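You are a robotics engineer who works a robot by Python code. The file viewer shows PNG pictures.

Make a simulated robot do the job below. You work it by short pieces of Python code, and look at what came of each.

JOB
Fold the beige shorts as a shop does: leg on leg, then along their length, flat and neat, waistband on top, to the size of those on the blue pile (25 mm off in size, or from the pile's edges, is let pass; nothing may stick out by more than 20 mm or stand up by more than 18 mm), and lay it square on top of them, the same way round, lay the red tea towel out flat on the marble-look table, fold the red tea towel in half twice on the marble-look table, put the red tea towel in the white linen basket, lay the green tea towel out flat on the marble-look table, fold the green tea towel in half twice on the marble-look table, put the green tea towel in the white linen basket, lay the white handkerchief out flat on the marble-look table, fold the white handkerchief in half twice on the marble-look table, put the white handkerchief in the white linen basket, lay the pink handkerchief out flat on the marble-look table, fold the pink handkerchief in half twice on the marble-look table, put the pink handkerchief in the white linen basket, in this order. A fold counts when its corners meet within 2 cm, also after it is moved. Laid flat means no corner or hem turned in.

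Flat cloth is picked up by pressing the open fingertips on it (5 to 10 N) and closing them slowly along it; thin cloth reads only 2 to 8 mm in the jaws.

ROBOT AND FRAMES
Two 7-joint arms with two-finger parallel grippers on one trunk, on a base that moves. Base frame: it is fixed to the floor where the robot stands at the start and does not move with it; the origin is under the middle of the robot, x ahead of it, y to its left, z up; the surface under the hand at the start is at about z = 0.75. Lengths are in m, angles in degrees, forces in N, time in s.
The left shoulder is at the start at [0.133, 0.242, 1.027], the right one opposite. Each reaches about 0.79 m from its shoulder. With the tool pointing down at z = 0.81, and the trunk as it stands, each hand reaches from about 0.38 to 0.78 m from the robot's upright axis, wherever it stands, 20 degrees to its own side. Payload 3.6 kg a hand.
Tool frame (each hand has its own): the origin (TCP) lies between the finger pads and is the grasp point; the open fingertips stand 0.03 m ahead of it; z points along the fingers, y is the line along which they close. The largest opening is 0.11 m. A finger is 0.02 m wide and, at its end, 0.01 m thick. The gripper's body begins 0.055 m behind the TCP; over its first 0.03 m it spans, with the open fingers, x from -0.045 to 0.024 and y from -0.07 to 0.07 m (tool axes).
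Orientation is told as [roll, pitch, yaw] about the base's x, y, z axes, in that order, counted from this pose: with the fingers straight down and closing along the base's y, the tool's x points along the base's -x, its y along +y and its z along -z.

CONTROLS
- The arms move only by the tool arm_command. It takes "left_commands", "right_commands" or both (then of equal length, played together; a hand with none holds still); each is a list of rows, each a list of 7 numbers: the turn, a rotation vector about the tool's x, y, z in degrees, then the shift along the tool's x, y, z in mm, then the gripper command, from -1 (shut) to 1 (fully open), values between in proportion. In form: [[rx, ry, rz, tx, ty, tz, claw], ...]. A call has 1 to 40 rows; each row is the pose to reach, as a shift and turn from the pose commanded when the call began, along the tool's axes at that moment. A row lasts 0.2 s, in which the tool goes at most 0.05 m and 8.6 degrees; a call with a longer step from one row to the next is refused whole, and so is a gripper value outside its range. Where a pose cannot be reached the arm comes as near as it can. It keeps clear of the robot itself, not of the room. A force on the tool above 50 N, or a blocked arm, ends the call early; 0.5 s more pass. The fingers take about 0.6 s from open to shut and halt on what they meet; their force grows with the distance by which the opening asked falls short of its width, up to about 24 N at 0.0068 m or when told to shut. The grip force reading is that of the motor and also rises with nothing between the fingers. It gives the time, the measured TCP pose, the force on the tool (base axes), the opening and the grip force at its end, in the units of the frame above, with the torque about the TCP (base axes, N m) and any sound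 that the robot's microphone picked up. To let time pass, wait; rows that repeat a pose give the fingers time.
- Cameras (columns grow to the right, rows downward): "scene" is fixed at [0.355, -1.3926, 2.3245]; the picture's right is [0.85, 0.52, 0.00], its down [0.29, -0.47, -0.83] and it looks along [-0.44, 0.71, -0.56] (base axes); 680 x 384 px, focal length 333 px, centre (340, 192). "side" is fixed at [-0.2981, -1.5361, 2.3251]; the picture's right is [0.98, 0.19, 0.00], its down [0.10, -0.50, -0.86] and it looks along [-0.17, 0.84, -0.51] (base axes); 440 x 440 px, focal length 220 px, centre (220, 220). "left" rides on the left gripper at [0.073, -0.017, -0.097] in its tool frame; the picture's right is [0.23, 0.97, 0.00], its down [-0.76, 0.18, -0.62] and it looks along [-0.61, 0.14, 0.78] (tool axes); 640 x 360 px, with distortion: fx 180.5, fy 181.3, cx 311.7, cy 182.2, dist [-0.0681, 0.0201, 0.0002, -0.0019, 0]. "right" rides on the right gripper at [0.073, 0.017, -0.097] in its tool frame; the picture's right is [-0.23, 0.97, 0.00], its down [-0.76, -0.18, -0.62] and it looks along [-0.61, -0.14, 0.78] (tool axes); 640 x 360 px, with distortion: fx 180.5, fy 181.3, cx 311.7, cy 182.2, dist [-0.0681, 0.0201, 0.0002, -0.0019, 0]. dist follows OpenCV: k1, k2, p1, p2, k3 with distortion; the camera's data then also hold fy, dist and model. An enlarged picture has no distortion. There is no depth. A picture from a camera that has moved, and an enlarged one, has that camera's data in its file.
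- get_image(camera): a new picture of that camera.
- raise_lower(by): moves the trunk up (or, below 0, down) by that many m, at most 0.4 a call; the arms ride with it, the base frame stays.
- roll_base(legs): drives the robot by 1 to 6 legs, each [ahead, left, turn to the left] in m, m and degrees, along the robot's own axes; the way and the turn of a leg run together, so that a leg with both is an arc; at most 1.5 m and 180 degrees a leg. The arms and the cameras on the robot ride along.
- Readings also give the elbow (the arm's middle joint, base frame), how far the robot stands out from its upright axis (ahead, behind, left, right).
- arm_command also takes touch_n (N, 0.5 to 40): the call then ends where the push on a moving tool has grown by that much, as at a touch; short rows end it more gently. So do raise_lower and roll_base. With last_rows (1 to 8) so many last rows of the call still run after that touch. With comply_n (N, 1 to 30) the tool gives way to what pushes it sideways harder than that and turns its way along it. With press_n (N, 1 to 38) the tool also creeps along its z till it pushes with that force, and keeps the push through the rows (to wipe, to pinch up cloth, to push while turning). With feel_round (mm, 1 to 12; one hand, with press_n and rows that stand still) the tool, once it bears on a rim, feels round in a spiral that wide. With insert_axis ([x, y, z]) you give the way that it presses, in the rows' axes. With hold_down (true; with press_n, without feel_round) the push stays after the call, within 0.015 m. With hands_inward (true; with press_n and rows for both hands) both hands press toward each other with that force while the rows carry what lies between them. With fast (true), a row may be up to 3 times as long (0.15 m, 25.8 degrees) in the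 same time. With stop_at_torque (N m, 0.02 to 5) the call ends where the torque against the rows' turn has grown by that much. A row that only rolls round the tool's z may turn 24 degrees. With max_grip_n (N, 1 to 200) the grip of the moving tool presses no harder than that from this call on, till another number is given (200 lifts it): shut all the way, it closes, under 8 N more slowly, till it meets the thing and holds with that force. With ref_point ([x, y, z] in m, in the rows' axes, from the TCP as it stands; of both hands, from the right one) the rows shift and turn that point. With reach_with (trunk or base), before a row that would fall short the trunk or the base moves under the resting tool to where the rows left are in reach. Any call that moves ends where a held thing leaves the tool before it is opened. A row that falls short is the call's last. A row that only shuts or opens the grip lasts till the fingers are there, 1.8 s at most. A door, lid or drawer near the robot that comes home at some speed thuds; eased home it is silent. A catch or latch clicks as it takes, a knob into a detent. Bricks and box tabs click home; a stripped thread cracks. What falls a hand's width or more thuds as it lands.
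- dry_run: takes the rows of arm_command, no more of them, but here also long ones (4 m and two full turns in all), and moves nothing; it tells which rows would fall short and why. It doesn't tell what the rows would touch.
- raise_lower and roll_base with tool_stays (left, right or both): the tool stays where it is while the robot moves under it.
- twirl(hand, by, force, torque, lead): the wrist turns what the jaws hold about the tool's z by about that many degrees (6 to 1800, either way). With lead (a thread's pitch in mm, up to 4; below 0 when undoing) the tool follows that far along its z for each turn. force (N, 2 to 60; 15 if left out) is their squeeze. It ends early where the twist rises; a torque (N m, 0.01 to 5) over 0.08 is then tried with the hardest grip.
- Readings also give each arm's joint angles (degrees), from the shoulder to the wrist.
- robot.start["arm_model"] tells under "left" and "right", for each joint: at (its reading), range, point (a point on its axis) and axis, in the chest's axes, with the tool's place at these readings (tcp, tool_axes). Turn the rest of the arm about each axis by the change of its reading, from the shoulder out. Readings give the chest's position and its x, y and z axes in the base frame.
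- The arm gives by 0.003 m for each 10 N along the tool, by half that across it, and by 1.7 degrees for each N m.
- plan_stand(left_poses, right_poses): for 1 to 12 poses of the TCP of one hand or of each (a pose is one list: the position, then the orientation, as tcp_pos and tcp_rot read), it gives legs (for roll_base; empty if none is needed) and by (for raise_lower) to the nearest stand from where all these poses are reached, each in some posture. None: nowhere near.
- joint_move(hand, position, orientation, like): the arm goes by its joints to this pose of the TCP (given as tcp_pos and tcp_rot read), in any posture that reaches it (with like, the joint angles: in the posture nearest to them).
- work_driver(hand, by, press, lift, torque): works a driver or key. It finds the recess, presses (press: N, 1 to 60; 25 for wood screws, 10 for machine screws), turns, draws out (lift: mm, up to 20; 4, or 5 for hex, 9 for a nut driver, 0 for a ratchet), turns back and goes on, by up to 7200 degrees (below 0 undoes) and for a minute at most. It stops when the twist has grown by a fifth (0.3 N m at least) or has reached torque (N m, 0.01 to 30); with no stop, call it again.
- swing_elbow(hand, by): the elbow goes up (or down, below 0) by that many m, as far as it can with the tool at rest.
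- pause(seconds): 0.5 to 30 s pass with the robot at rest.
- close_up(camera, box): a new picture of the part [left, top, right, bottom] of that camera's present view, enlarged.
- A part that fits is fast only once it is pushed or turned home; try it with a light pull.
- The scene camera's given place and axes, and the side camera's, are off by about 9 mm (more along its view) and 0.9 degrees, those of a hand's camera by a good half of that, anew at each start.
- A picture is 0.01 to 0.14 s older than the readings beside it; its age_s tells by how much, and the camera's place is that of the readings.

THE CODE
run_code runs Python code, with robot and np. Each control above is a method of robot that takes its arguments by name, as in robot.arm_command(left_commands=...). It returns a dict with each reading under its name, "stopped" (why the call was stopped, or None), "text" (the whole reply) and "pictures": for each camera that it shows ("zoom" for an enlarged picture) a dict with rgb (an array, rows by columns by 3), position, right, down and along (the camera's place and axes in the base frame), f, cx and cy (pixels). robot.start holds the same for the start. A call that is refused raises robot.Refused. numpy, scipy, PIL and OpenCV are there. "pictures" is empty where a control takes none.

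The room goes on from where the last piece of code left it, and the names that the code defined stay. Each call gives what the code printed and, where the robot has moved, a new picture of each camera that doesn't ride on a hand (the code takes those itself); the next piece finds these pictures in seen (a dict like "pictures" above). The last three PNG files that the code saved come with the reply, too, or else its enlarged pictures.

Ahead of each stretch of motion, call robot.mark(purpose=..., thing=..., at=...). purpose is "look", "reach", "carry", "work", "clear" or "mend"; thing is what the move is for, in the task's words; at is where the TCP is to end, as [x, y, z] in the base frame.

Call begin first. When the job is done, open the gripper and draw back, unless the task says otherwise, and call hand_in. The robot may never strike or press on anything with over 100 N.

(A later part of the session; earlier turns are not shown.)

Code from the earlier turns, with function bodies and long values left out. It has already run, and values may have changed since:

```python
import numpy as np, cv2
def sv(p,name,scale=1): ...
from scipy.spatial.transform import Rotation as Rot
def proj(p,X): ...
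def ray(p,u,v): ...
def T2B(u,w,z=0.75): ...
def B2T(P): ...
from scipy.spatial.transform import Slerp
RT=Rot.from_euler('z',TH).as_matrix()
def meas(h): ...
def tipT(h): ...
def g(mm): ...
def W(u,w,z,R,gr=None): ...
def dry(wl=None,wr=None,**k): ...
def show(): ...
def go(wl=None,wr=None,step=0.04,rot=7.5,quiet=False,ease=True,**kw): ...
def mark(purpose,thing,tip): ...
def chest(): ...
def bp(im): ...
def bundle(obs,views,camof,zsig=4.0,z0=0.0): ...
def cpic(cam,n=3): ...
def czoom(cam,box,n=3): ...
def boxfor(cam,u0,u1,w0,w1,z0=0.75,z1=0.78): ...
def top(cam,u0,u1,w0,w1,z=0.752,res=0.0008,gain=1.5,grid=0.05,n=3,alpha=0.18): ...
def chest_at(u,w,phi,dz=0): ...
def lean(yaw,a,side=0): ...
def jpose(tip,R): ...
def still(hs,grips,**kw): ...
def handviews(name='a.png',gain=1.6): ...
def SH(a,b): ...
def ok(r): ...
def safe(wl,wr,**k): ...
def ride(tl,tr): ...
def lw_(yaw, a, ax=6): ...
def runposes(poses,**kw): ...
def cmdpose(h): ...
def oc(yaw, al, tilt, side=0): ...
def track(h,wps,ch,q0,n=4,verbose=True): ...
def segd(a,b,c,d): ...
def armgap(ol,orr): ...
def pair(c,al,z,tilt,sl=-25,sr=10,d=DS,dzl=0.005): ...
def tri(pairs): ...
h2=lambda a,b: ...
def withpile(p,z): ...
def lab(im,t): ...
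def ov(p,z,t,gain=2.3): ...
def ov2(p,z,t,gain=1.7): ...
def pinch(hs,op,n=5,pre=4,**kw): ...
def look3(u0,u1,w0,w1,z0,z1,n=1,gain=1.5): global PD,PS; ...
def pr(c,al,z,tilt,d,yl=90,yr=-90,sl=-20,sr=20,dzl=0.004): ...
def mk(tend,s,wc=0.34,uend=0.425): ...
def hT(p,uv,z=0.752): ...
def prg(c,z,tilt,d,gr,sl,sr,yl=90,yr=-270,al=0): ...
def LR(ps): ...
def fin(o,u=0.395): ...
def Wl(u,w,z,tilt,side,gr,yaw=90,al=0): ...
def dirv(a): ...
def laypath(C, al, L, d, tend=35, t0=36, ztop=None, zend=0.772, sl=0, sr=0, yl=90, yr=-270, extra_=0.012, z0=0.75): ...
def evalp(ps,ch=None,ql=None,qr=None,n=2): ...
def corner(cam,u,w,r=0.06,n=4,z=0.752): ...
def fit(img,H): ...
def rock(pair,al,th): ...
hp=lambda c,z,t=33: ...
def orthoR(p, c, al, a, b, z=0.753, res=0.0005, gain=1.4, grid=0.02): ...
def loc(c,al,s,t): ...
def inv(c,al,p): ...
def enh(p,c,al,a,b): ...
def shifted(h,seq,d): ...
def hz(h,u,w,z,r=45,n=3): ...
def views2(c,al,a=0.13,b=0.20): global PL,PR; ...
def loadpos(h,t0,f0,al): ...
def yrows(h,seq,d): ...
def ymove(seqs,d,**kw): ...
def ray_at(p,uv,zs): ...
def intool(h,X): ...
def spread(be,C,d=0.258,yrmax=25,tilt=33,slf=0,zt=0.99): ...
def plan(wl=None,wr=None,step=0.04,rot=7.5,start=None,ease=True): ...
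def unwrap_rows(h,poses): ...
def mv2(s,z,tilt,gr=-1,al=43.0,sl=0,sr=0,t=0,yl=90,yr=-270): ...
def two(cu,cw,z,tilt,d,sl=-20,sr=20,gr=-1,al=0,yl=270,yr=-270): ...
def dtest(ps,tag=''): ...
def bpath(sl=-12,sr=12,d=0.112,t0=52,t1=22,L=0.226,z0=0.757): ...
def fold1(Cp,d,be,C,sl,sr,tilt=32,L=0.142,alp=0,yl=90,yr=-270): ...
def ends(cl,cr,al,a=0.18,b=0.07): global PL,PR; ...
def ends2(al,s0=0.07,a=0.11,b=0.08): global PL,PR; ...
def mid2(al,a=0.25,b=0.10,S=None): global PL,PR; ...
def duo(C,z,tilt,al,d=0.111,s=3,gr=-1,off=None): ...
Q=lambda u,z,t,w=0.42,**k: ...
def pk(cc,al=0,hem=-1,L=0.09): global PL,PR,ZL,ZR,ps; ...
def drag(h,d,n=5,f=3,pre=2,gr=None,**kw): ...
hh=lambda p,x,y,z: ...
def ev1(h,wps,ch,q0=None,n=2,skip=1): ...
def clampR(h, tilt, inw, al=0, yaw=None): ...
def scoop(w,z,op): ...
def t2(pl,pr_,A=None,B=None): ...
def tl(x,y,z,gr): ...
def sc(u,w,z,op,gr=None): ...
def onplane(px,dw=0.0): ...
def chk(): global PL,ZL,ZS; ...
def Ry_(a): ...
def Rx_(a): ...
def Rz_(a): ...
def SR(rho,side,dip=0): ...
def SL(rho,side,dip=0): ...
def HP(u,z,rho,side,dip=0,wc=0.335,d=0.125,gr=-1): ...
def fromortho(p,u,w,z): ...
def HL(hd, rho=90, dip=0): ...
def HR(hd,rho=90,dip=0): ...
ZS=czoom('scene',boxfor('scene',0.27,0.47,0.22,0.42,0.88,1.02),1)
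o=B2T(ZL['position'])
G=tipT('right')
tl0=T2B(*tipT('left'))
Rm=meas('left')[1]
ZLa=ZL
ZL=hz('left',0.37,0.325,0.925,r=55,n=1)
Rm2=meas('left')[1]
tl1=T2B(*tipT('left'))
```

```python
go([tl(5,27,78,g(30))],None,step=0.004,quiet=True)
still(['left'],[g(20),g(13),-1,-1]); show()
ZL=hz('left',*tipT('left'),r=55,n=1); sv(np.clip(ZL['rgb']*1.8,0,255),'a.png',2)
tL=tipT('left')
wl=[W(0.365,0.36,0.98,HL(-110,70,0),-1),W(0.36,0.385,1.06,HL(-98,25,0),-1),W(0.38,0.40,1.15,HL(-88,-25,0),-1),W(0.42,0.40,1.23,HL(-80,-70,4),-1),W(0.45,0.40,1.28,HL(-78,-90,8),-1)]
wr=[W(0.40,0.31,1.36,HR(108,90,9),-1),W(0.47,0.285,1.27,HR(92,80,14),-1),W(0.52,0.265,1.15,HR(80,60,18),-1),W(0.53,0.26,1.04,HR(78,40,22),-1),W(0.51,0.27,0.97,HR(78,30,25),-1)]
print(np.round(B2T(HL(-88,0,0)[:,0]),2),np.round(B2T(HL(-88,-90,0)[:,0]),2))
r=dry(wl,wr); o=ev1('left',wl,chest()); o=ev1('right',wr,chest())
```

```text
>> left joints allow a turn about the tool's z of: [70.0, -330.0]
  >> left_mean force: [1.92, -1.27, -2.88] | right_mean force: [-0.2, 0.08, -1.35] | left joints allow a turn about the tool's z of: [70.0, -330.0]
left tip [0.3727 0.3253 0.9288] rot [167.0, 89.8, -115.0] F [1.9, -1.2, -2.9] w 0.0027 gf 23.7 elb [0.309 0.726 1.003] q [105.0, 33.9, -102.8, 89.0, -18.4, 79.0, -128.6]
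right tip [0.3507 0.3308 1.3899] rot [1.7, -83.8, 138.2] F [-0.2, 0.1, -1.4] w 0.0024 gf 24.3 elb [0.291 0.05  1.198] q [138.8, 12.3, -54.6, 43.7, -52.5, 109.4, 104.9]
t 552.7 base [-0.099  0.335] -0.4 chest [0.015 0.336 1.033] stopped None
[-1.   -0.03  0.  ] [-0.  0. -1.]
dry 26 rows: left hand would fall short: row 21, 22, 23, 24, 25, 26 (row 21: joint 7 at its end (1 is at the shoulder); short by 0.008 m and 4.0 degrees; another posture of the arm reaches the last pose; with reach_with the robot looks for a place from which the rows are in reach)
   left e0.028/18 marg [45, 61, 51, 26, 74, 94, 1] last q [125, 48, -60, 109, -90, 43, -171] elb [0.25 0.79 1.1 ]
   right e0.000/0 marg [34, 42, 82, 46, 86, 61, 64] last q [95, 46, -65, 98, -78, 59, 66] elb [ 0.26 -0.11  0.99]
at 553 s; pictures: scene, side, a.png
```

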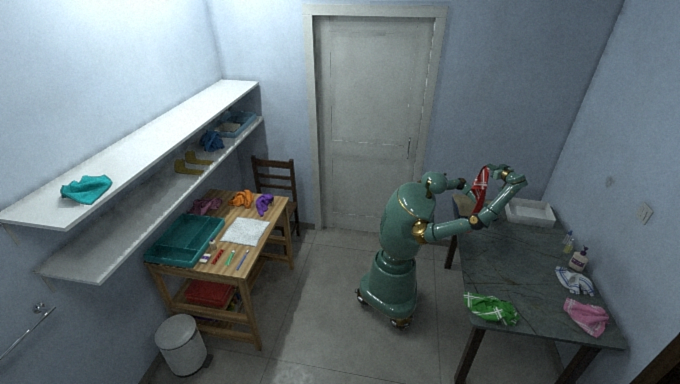

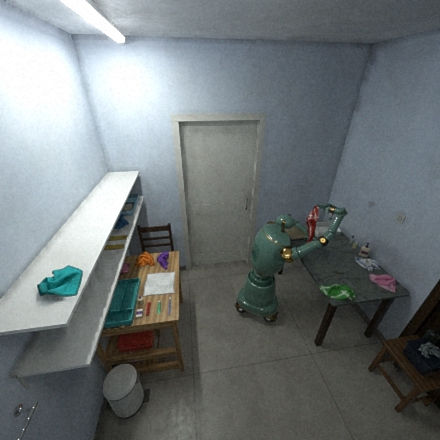

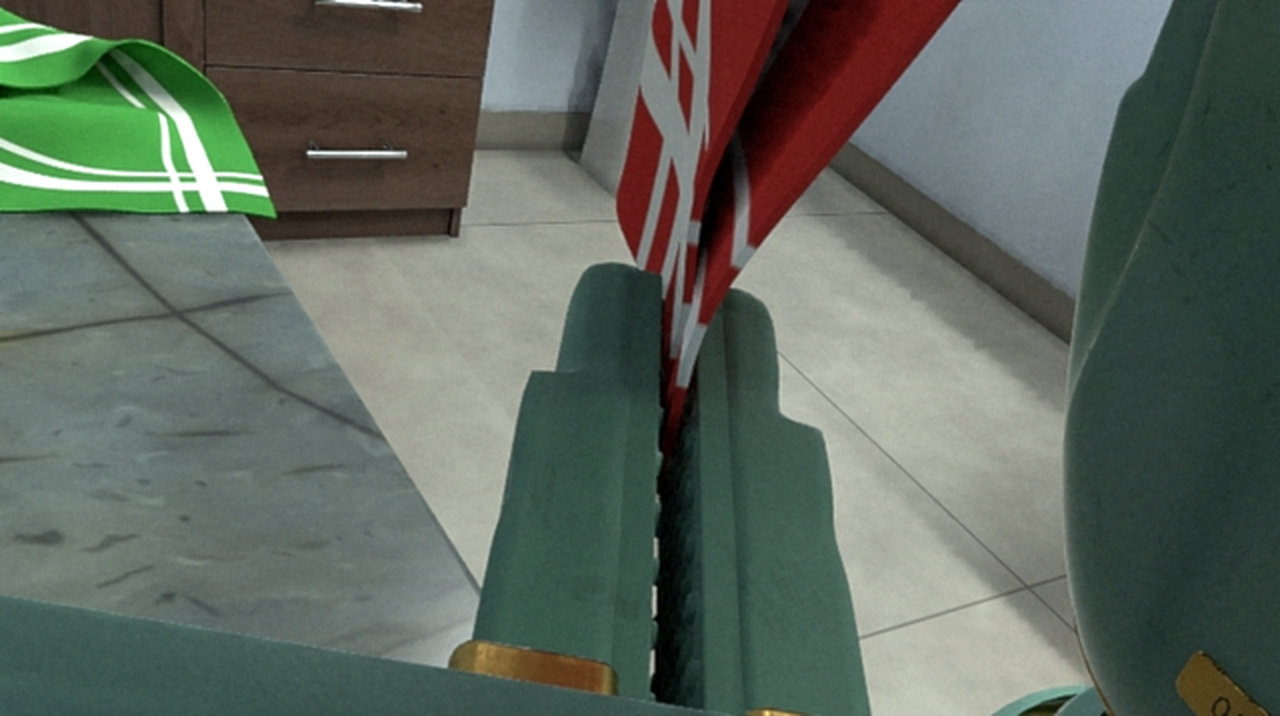

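```python
wl=[W(0.365,0.36,0.98,HL(-110,110,0),-1),W(0.36,0.385,1.06,HL(-98,155,0),-1),W(0.38,0.40,1.15,HL(-88,205,0),-1),W(0.42,0.40,1.23,HL(-80,250,0),-1),W(0.45,0.40,1.285,HL(-78,270,0),-1)]
wr=[W(0.40,0.31,1.36,HR(108,90,9),-1),W(0.47,0.285,1.27,HR(92,80,14),-1),W(0.52,0.275,1.15,HR(80,60,18),-1),W(0.52,0.29,1.03,HR(78,30,22),-1),W(0.50,0.31,0.94,HR(78,10,25),-1)]
r=dry(wl,wr); o=ev1('left',wl,chest()); o=ev1('right',wr,chest())
if ok(r):
    mark('mend','red tea towel, second fold',(0.45,0.40,1.285))
    go(wl,wr,step=0.035,rot=8)
    still(['right'],[g(30)])
    go(None,[W(0.49,0.24,0.96,HR(78,15,25),g(40)),W(0.47,0.21,1.06,HR(78,50,18),g(45)),W(0.45,0.21,1.16,HR(80,85,10),g(45))],step=0.04)
    robot.pause(seconds=2.0)
    PL=cpic('left',1); PR=cpic('right',1)
    look3(0.35,0.55,0.2,0.5,0.76,1.30,n=1)
    sv(np.clip(np.vstack([PL['rgb'],PR['rgb']])*1.5,0,255),'c.png',1.5)
```

```text
dry 26 rows: every row is in reach
   left e0.000/0 marg [14, 71, 20, 25, 144, 101, 63] last q [155, 49, -107, 94, -4, 42, 109] elb [0.2  0.79 1.19]
   right e0.000/0 marg [34, 42, 80, 43, 81, 61, 64] last q [93, 42, -67, 101, -83, 52, 53] elb [ 0.27 -0.1   0.97]
  >> left joints allow a turn about the tool's z of: [320.0, -80.0] | right joints allow a turn about the tool's z of: [120.0, -220.0]
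left tip [0.4495 0.399  1.2843] rot [54.8, -89.9, -112.9] F [2.2, 0.1, -3.3] w 0.0027 gf 24.3 elb [0.189 0.789 1.199] q [159.8, 47.5, -113.2, 94.0, 3.1, 42.5, 103.2]
right tip [0.4992 0.31   0.9396] rot [-64.8, -9.4, -176.1] F [-0.4, 0.1, -0.7] w 0.0025 gf 23.4 elb [ 0.273 -0.098  0.969] q [92.5, 42.4, -67.0, 101.1, -82.5, 52.4, 53.2]
t 558.9 base [-0.099  0.335] -0.4 chest [0.015 0.336 1.032] stopped None
  >> left_mean force: [2.15, -0.02, -3.28] | right_mean force: [-0.23, 0.2, -0.73] | right joints allow a turn about the tool's z of: [120.0, -220.0]
  >> right joints allow a turn about the tool's z of: [100.0, -300.0]
left tip [0.4494 0.399  1.2843] rot [51.5, -89.9, -109.6] F [2.1, -0.1, -3.1] w 0.0027 gf 24.0 elb [0.189 0.789 1.199] q [159.8, 47.5, -113.2, 94.0, 3.1, 42.5, 103.2]
right tip [0.4488 0.2103 1.1605] rot [-26.3, -78.8, 126.6] F [-0.2, 0.2, -1.0] w 0.0435 gf 0.1 elb [ 0.223 -0.154  1.04 ] q [107.7, 56.7, -55.7, 101.0, -57.4, 63.1, 122.3]
t 563.1 base [-0.099  0.335] -0.4 chest [0.015 0.336 1.032] stopped None
at 567 s; pictures: scene, side, a.png, b.png, c.png
```

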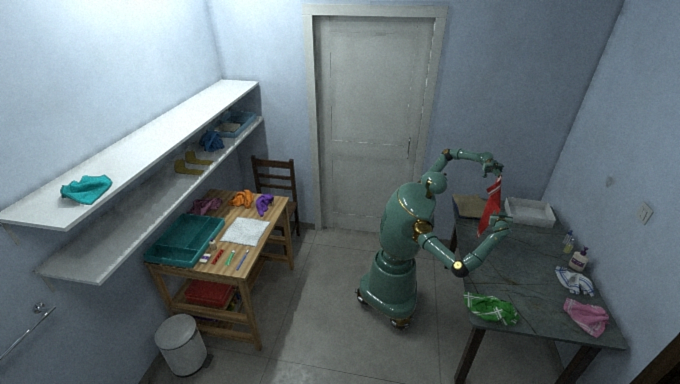

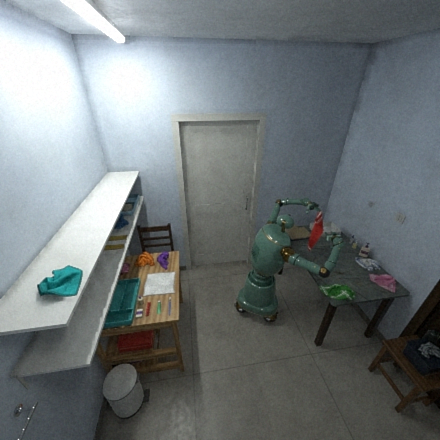

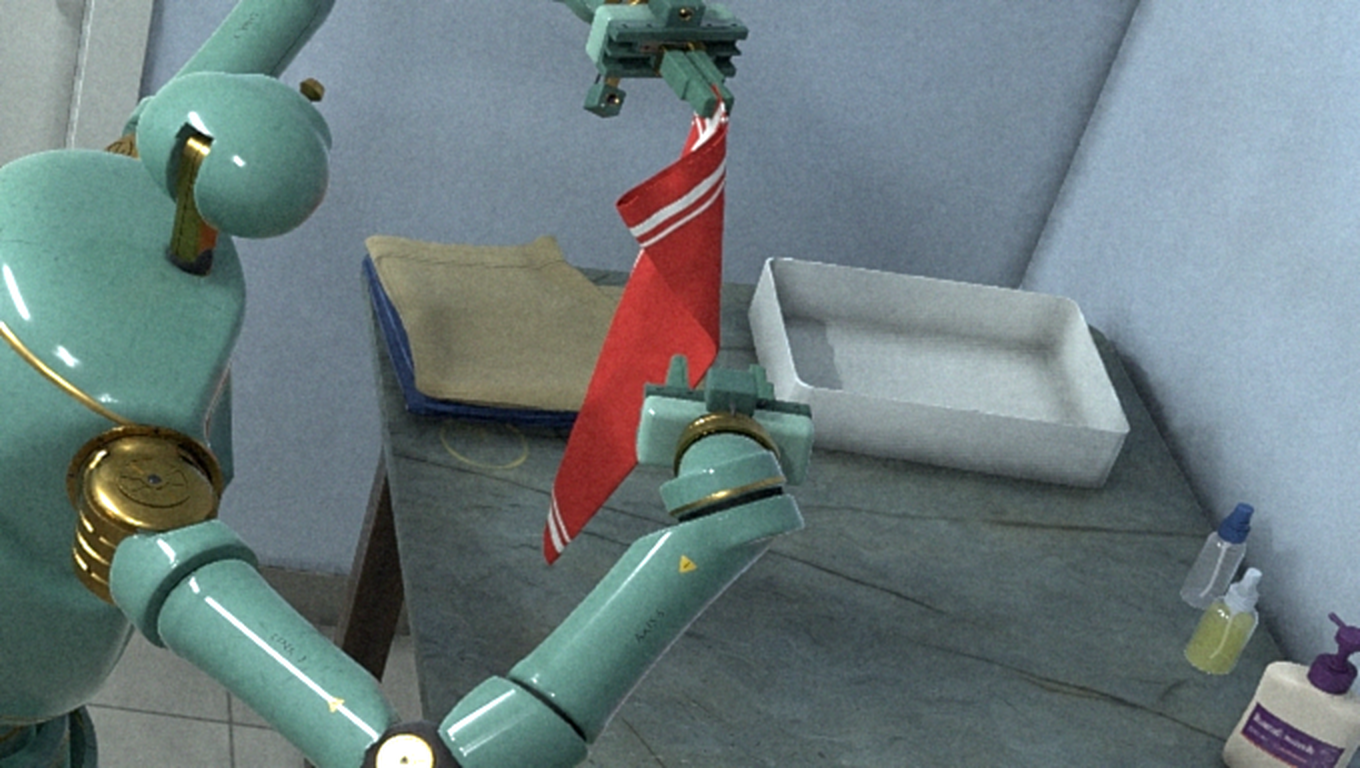

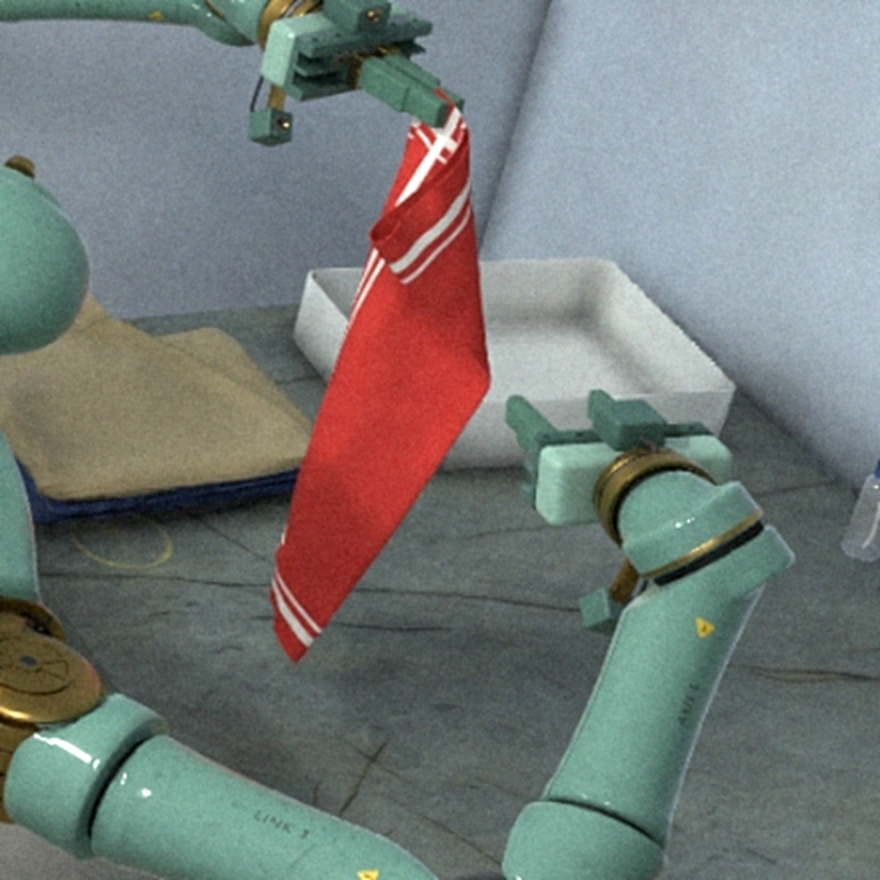

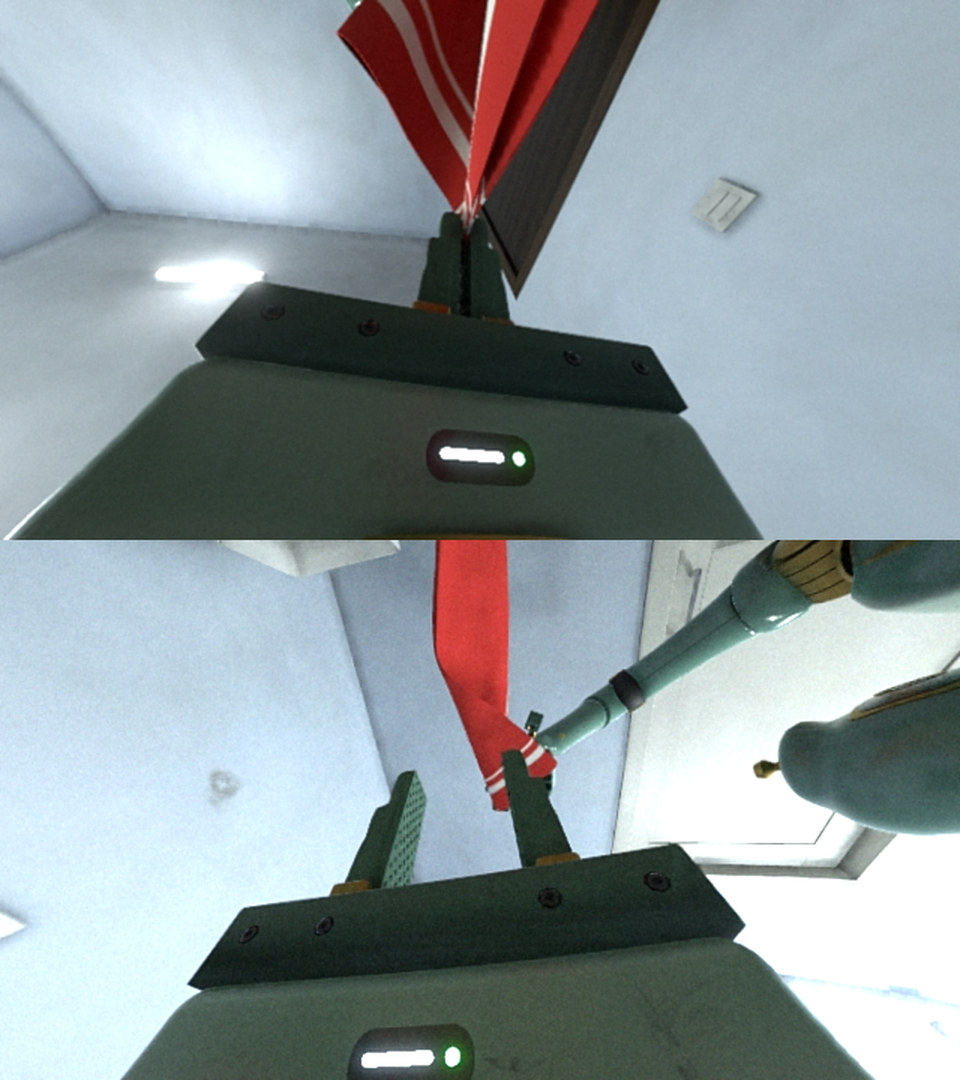

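```python
ZS=czoom('scene',boxfor('scene',0.36,0.48,0.28,0.42,1.13,1.29),2); ZD=czoom('side',boxfor('side',0.36,0.48,0.28,0.42,1.13,1.29),2)
ZL=czoom('left',[200,0,400,150],1); ZR=czoom('right',[285,95,405,190],1)
sv(np.clip(ZS['rgb']*1.8,0,255),'a.png',2); sv(np.clip(ZD['rgb']*1.8,0,255),'b.png',2)
sv(np.clip(np.vstack([ZL['rgb'],ZR['rgb']])*1.6,0,255),'c.png',2)
```

```text
at 567 s; pictures: a.png, b.png, c.png
```

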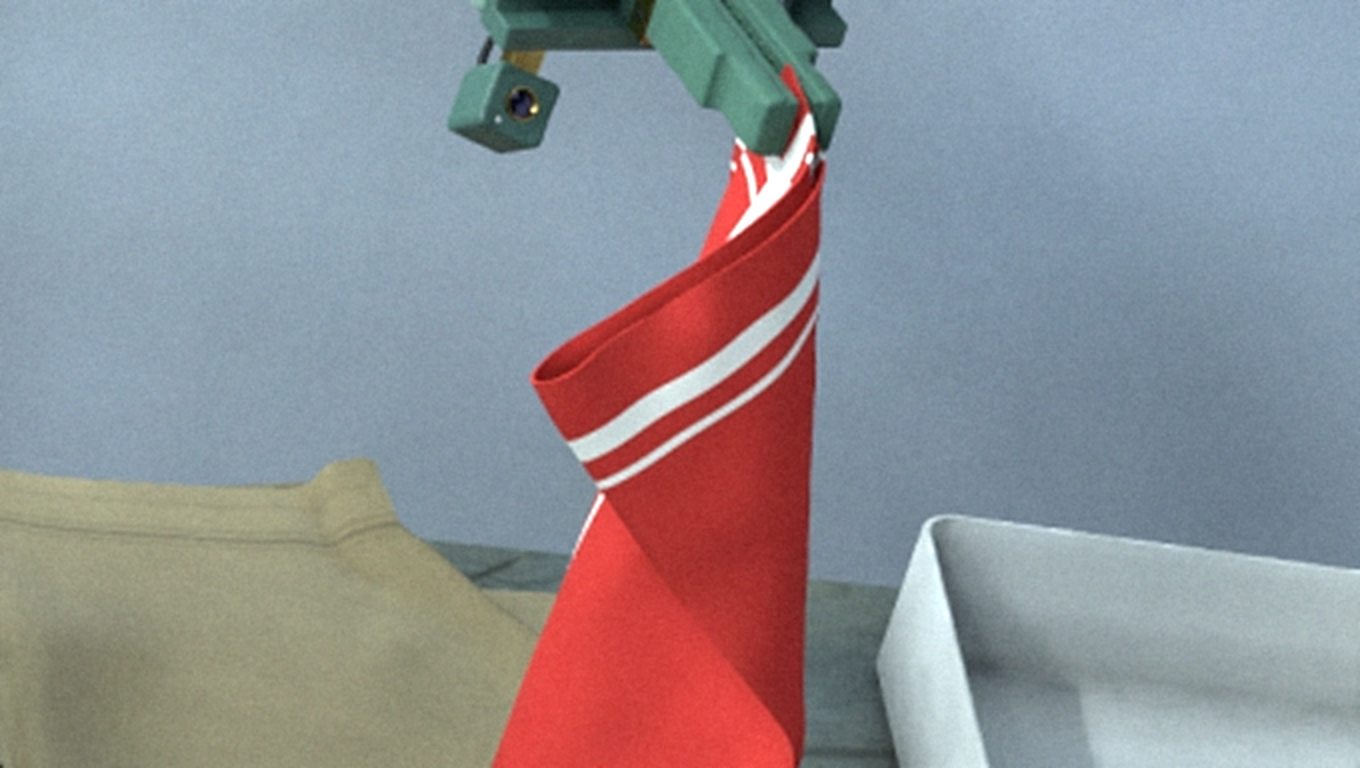

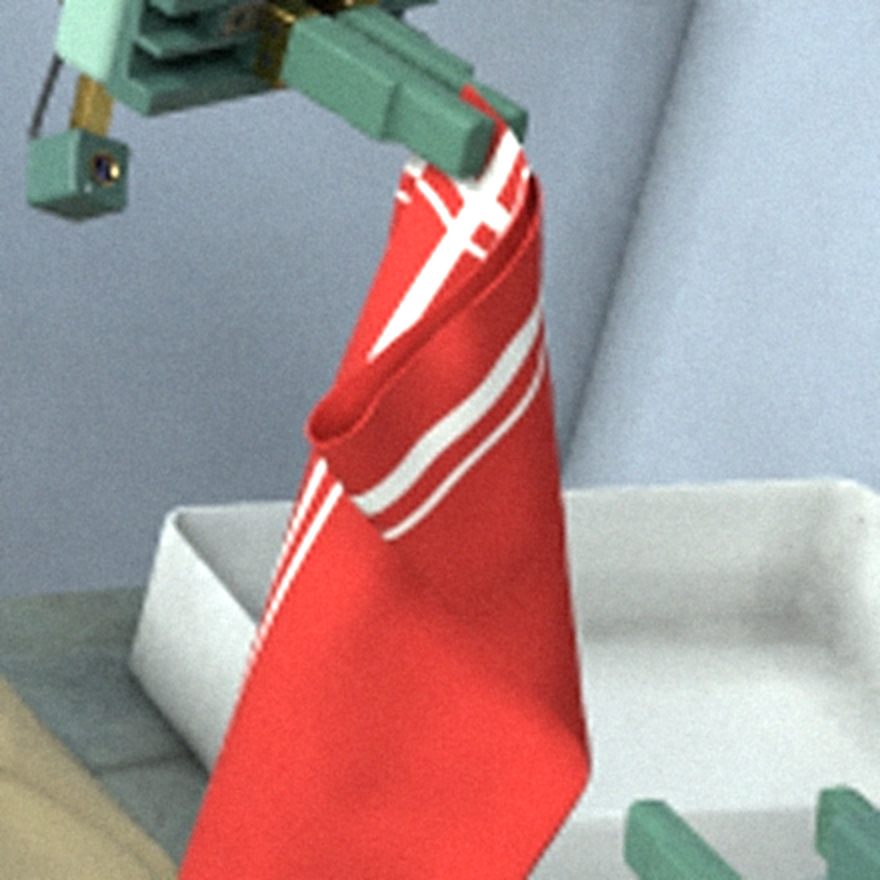

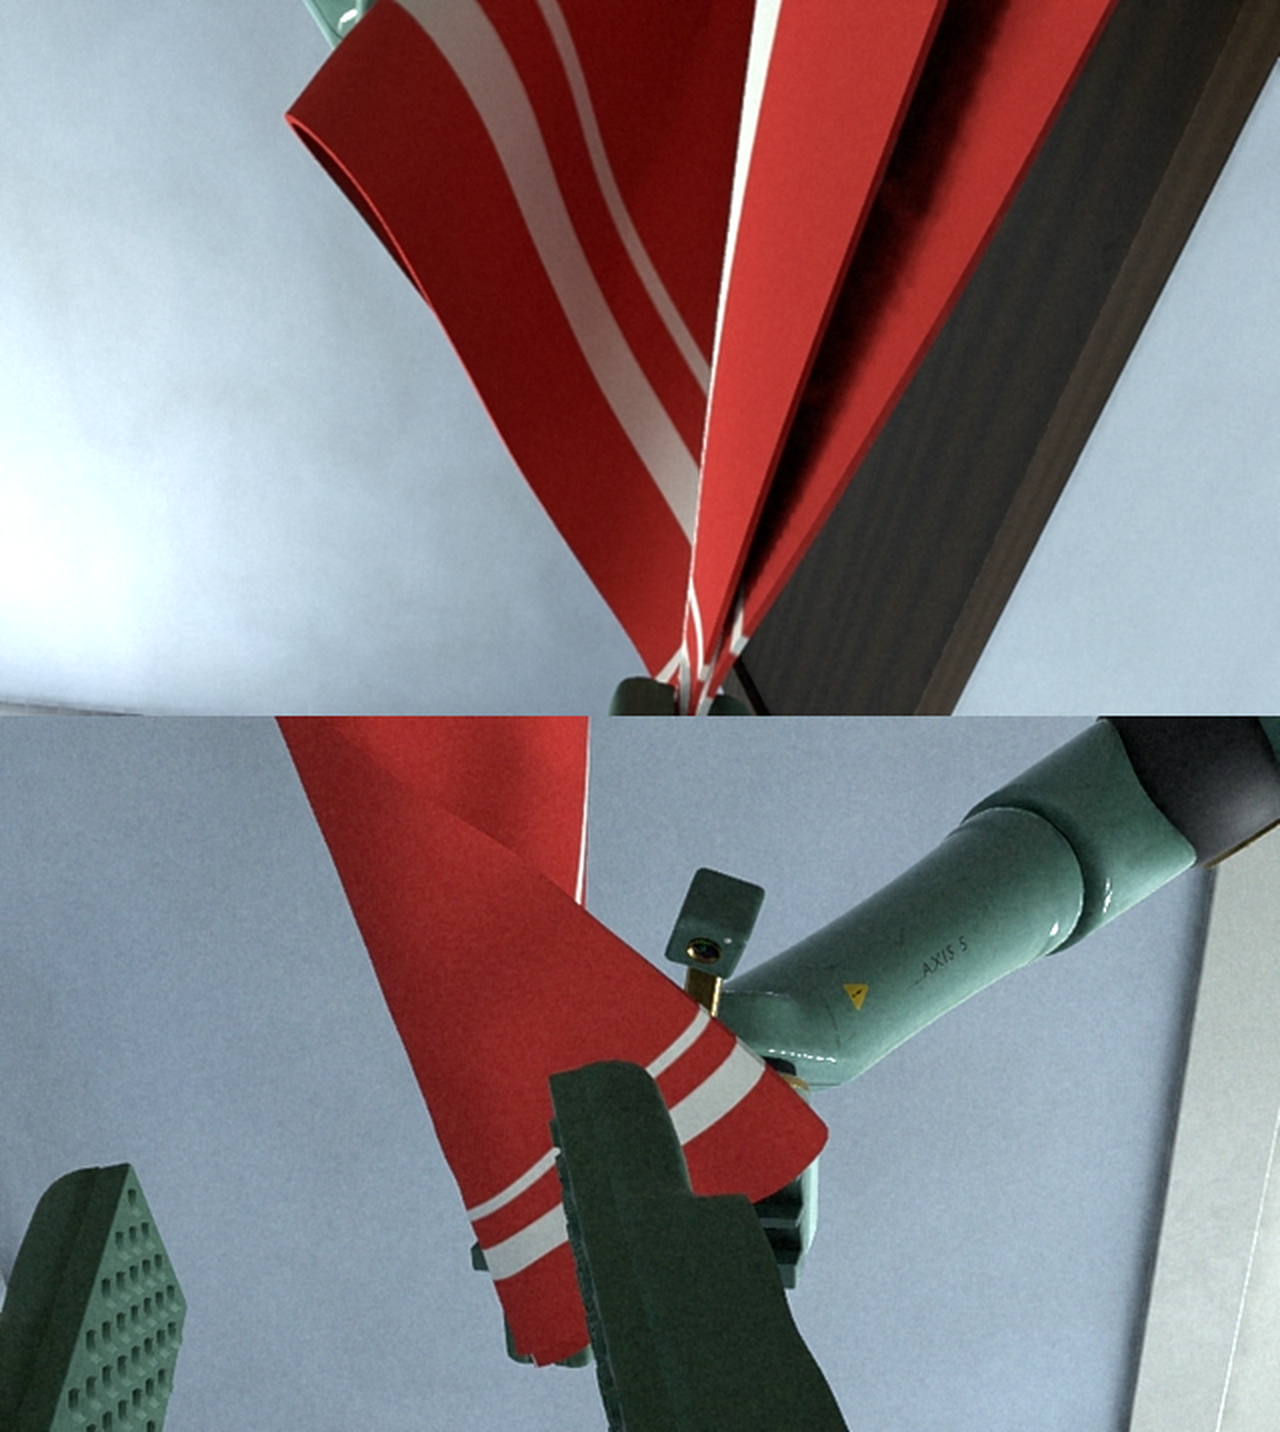

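```python
E=tri([(ZL,h2(288,118)),(ZS,h2(533,380)),(ZD,h2(310,435)),(ZR,h2(828,1135-716))]); print('end',E,tri([(ZL,h2(288,118)),(ZR,h2(828,1135-716))]))
T1=tri([(ZS,h2(600,487)),(ZD,h2(385,538)),(ZR,h2(706,1012-716))]); print('thin at tube',T1)
print('wide at tube',tri([(ZL,h2(395,0)),(ZS,h2(575,452)),(ZD,h2(362,507)),(ZR,h2(752,1053-716))]))
# points along the outer thin stripe: match by epipolar search between scene and right camera
sS=[(600,487),(650,461),(700,426),(750,393),(790,358),(815,315)]
sR=np.array([(706,1012),(652,1075),(556,1152),(470,1216)],float)-[0,716]
dense=np.vstack([np.linspace(sR[i],sR[i+1],30) for i in range(3)])
for s in sS:
    best=min((tri([(ZS,h2(*s)),(ZR,h2(*q))]) for q in dense),key=lambda x:x[1].sum()); print(s,best)
```

```text
end (array([0.3831, 0.3523, 1.2084]), array([5.5, 3.1, 0.9, 4.9])) (array([0.3843, 0.3726, 1.2132]), array([2.1, 2.1]))
thin at tube (array([0.4098, 0.3415, 1.1755]), array([1.4, 1.1, 2.5]))
wide at tube (array([0.398 , 0.3406, 1.1892]), array([7.6, 1.5, 1.2, 6.7]))
(600, 487) (array([0.4102, 0.3408, 1.1759]), array([1.9, 1.9]))
(650, 461) (array([0.4206, 0.342 , 1.1861]), array([0.1, 0.1]))
(700, 426) (array([0.4334, 0.3469, 1.1978]), array([0., 0.]))
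(750, 393) (array([0.4462, 0.352 , 1.2085]), array([0., 0.]))
(790, 358) (array([0.4567, 0.3599, 1.2177]), array([0.2, 0.2]))
(815, 315) (array([0.4643, 0.3723, 1.2266]), array([0.2, 0.2]))
at 567 s; pictures: none, as the robot has not moved
```

```python
def frame(f,xh):
    f=np.array(f,float); f/=np.linalg.norm(f); x=np.array(xh,float); x-=f*(x@f); x/=np.linalg.norm(x); return RT@np.column_stack([x,np.cross(f,x),f])
Z35=Rot.from_euler('z',35,degrees=True).as_matrix()
a_=Z35@np.array([0.72,0.22,0.66]); b_=Z35@np.array([0.61,-0.25,-0.75]); f_=a_*np.cos(0.2)+b_*np.sin(0.2); RG=frame(f_,b_)
E=np.array([0.50,0.40,1.284])+Z35@np.array([-0.066,-0.044,-0.076]); print(E,f_)
f_=B2T(RG[:,2]); x_=B2T(RG[:,0])
pre=E-f_*0.035+x_*0.008
wl=[W(0.475,0.40,1.284,HL(-60,270,0),-1),W(0.50,0.40,1.284,HL(-43,270,0),-1)]
wr=[W(0.445,0.25,1.16,Slerp([0,1],Rot.from_matrix(np.array([meas('right')[1],RG])))(0.6).as_matrix(),g(45)),W(*pre,RG,g(45))]
r=dry(wl,wr)
if ok(r):
    mark('mend','red tea towel, tube end',tuple(E))
    go(wl,wr,step=0.02,rot=5)
    robot.pause(seconds=2.0)
    ZR=hz('right',*E,r=60,n=1); ZL=czoom('left',[200,0,400,150],1); ZS=czoom('scene',boxfor('scene',0.42,0.54,0.28,0.42,1.13,1.29),2); ZD=czoom('side',boxfor('side',0.42,0.54,0.28,0.42,1.13,1.29),2)
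    sv(np.clip(ZS['rgb']*1.8,0,255),'a.png',2); sv(np.clip(ZD['rgb']*1.8,0,255),'b.png',2)
    sv(np.clip(np.vstack([ZL['rgb'],ZR['rgb']])*1.6,0,255),'c.png',2)
```

```text
[0.47117333 0.32610127 1.208     ] [0.58212112 0.61018986 0.49784194]
dry 9 rows: every row is in reach
  >> left joints allow a turn about the tool's z of: [360.0, -10.0] | right joints allow a turn about the tool's z of: [190.0, -340.0]
left tip [0.5005 0.4006 1.284 ] rot [123.2, -90.0, -146.2] F [1.8, 0.8, -3.3] w 0.0027 gf 23.8 elb [0.336 0.658 1.016] q [101.1, 17.0, -19.2, 108.1, -155.0, 93.8, 172.5]
right tip [0.4554 0.3057 1.1835] rot [-147.9, -53.2, -151.7] F [-0.4, -0.5, -1.2] w 0.0435 gf 0.0 elb [ 0.249 -0.105  1.135] q [137.3, 43.9, -112.1, 130.5, -21.4, -64.7, 134.4]
t 571.4 base [-0.099  0.335] -0.4 chest [0.015 0.336 1.033] stopped None
at 574 s; pictures: scene, side, a.png, b.png, c.png
```

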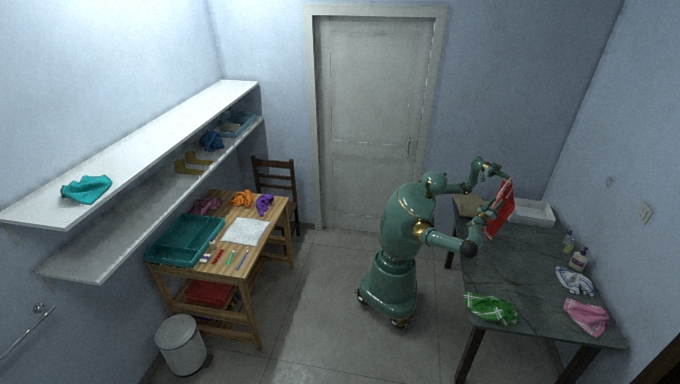

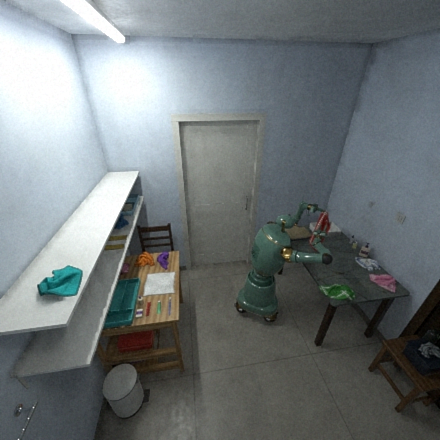

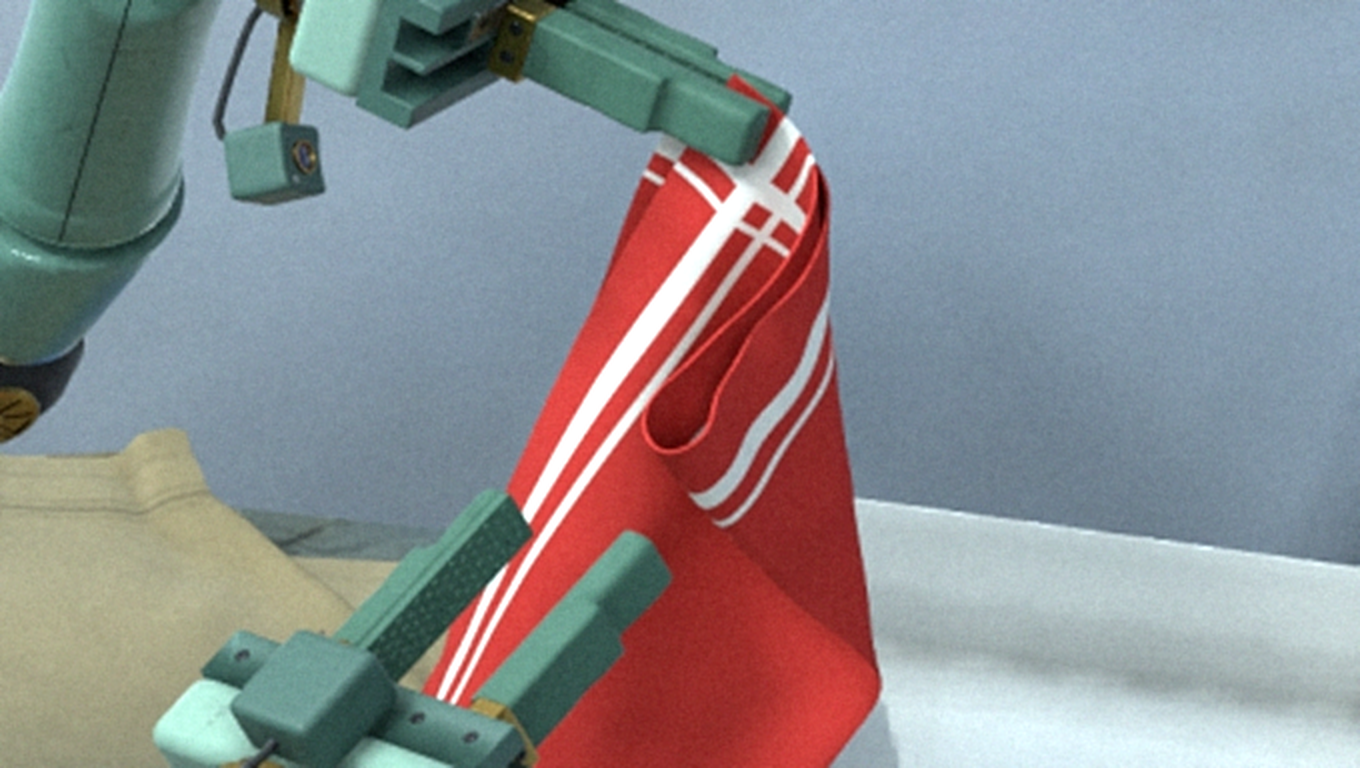

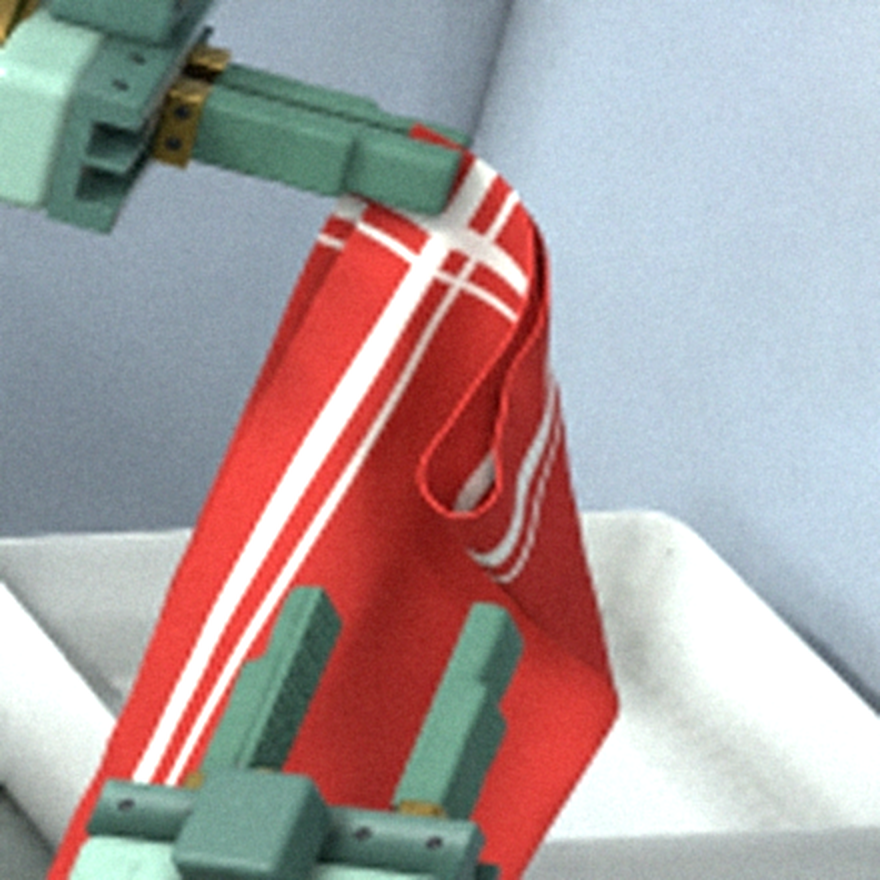

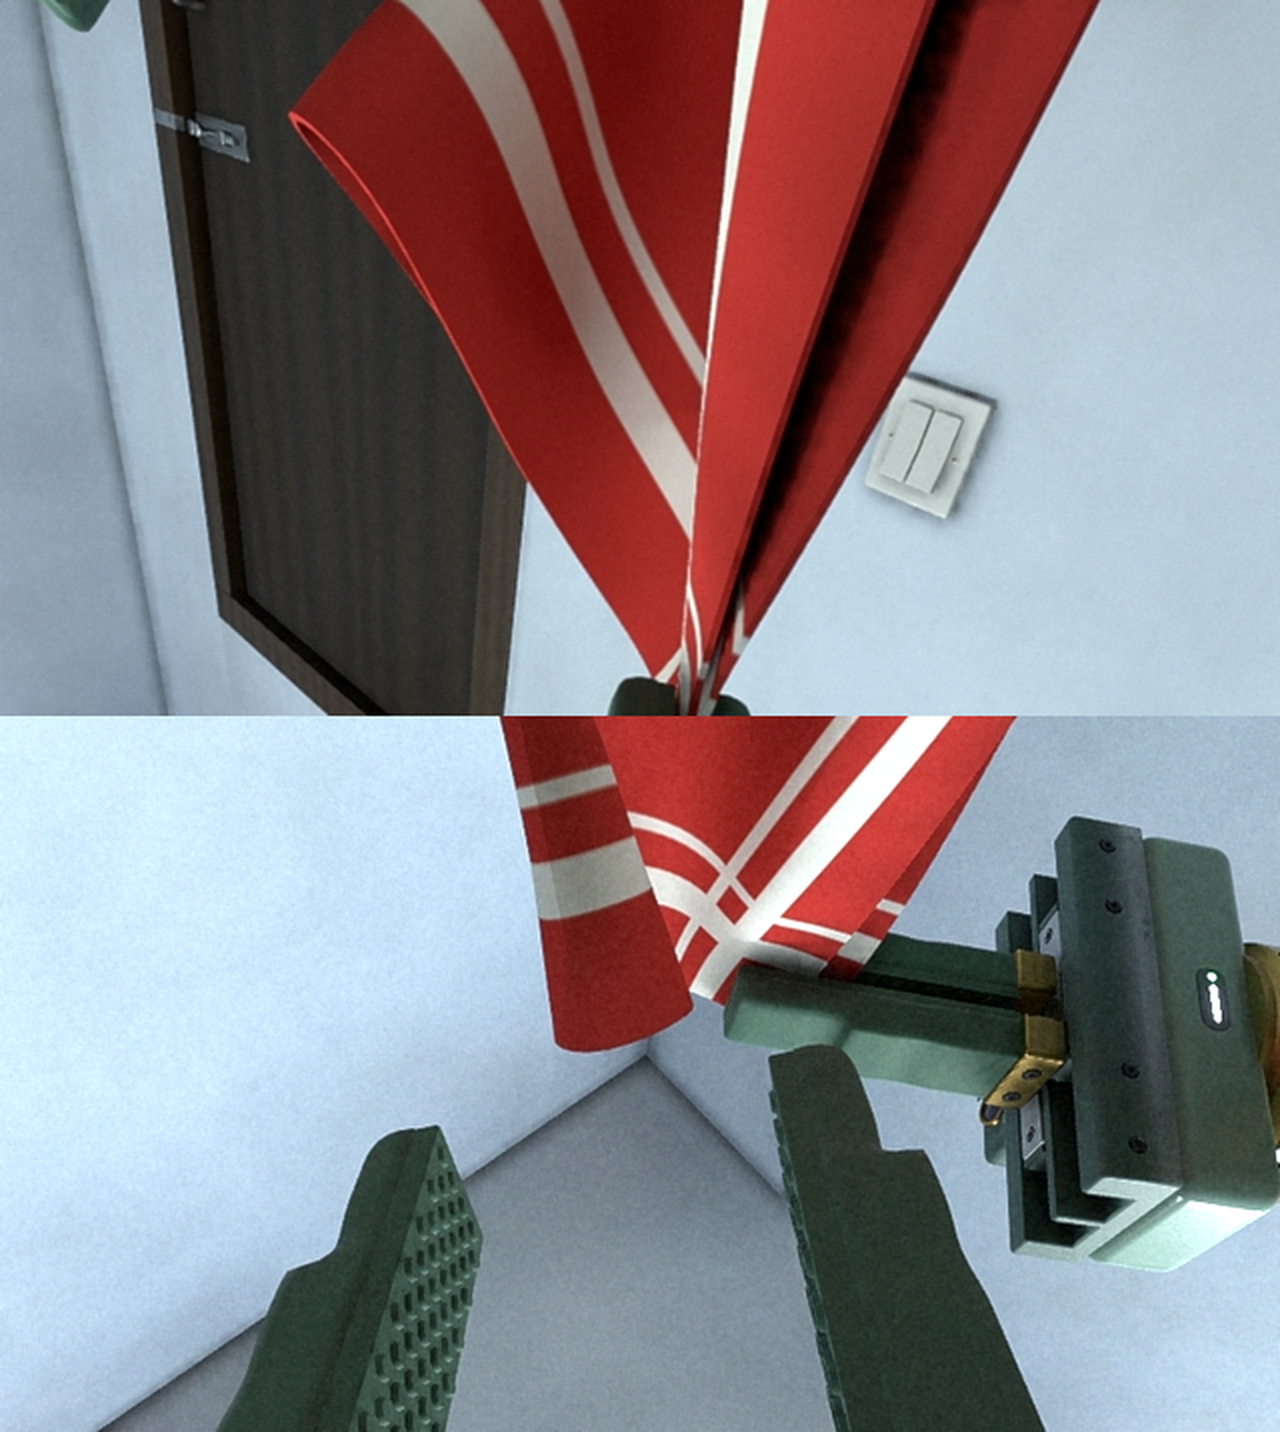

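```python
Rm=meas('right')[1]; tr0=T2B(*tipT('right'))
for n,prs in (('LR',[(ZL,h2(291,118)),(ZR,h2(620,1046-716))]),('SR',[(ZS,h2(662,450)),(ZR,h2(620,1046-716))]),('DR',[(ZD,h2(452,515)),(ZR,h2(620,1046-716))]),('thin SR',[(ZS,h2(716,524)),(ZR,h2(562,785-716))]),('thin DR',[(ZD,h2(500,580)),(ZR,h2(562,785-716))])):
    X,er=tri(prs); print(n,X,er,np.round(Rm.T@(T2B(*X)-tr0)*1000,1))
# check of fixed cameras against the right fingertips
for nm,p,a,b in(('S',ZS,(515,520),(632,533)),('D',ZD,(330,608),(478,607))):
    for sgn in(-1,1):
        print(nm,sgn,np.round(np.array(proj(p,tr0+Rm@np.array([0,sgn*0.022,0])))*2))
```

```text
LR [0.4738 0.3251 1.2087] [5.8 5.8] [-7.6 -2.9 35.9]
SR [0.4759 0.3237 1.1993] [0.5 0.5] [ 1.1 -2.2 31.5]
DR [0.4763 0.3238 1.2   ] [0.7 0.7] [ 0.8 -2.5 32.1]
thin SR [0.5011 0.3303 1.1696] [0.5 0.5] [40.4 -1.3 35.5]
thin DR [0.5028 0.3303 1.1707] [1.6 1.6] [40.5 -2.6 37.1]
S -1 [646. 533.]
S 1 [532. 498.]
D -1 [478. 604.]
D 1 [332. 590.]
at 574 s; pictures: none, as the robot has not moved
```

```python
def trr(x,y,z,gr): return (tr0+Rm@np.array([x,y,z])/1000,RG,gr)
go(None,[trr(9,-2,30,g(42)),trr(10,-2,46,g(34))],step=0.012,quiet=True)
still(['right'],[g(23),g(13),-1,-1]); show()
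ZR=hz('right',*tipT('right'),r=55,n=1); sv(np.clip(ZR['rgb']*1.7,0,255),'a.png',1.5)
def SL(rho,side,dip=0): return Rx_(dip)@Ry_(rho)@oc(180,0,0,-side)
def HP(u,z,rho,side,dip=0,wc=0.335,d=0.120,gr=-1,dl=-12,dr=8): return (W(u,wc+d/2,z,Ry_(rho)@Rz_(dl)@oc(180,0,0,-side),gr),W(u,wc-d/2,z,Ry_(rho)@Rz_(-dr)@oc(-180,0,0,side),gr))
p=HP(0.46,1.265,90,100); print(np.round(B2T(p[0][1][:,2]),2),np.round(B2T(p[1][1][:,2]),2))
seqA=[HP(0.46,1.265,90,100),HP(0.37,1.26,90,92),HP(0.288,1.24,90,85),HP(0.285,1.12,90,82),HP(0.29,1.02,92,82),HP(0.37,0.995,100,92),HP(0.50,0.98,105,102),HP(0.60,0.97,102,108),HP(0.685,0.965,98,112)]
r=dtest(seqA[:1]); r=dtest(seqA); print(evalp(seqA))
```

```text
>> right joints allow a turn about the tool's z of: [200.0, -350.0]
  >> left_mean force: [1.71, 0.71, -3.34] | right_mean force: [-0.36, -0.36, -1.18] | right joints allow a turn about the tool's z of: [200.0, -350.0]
left tip [0.5005 0.4003 1.2833] rot [115.0, -90.0, -138.0] F [1.7, 0.7, -3.4] w 0.0027 gf 24.2 elb [0.336 0.658 1.015] q [100.9, 17.1, -19.3, 108.2, -155.0, 93.7, 172.6]
right tip [0.4904 0.3329 1.1999] rot [-148.5, -53.4, -151.3] F [-0.4, -0.4, -1.1] w 0.0027 gf 24.5 elb [ 0.269 -0.074  1.144] q [136.8, 37.0, -110.2, 120.8, -20.9, -61.9, 136.2]
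t 577.0 base [-0.099  0.335] -0.4 chest [0.014 0.336 1.033] stopped None
[ 0.17 -0.96  0.2 ] [ 0.17  0.98 -0.14]
 9 every row is in reach
 29 every row is in reach
 l e0.000/0 marg [78, 22, 139, 9, 25, 59, 15] minelbz 0.74 r e0.000/0 marg [23, 46, 47, 11, 136, 108, 41] minelbz 1.02 gap 0.271
at 577 s; pictures: scene, side, a.png
```

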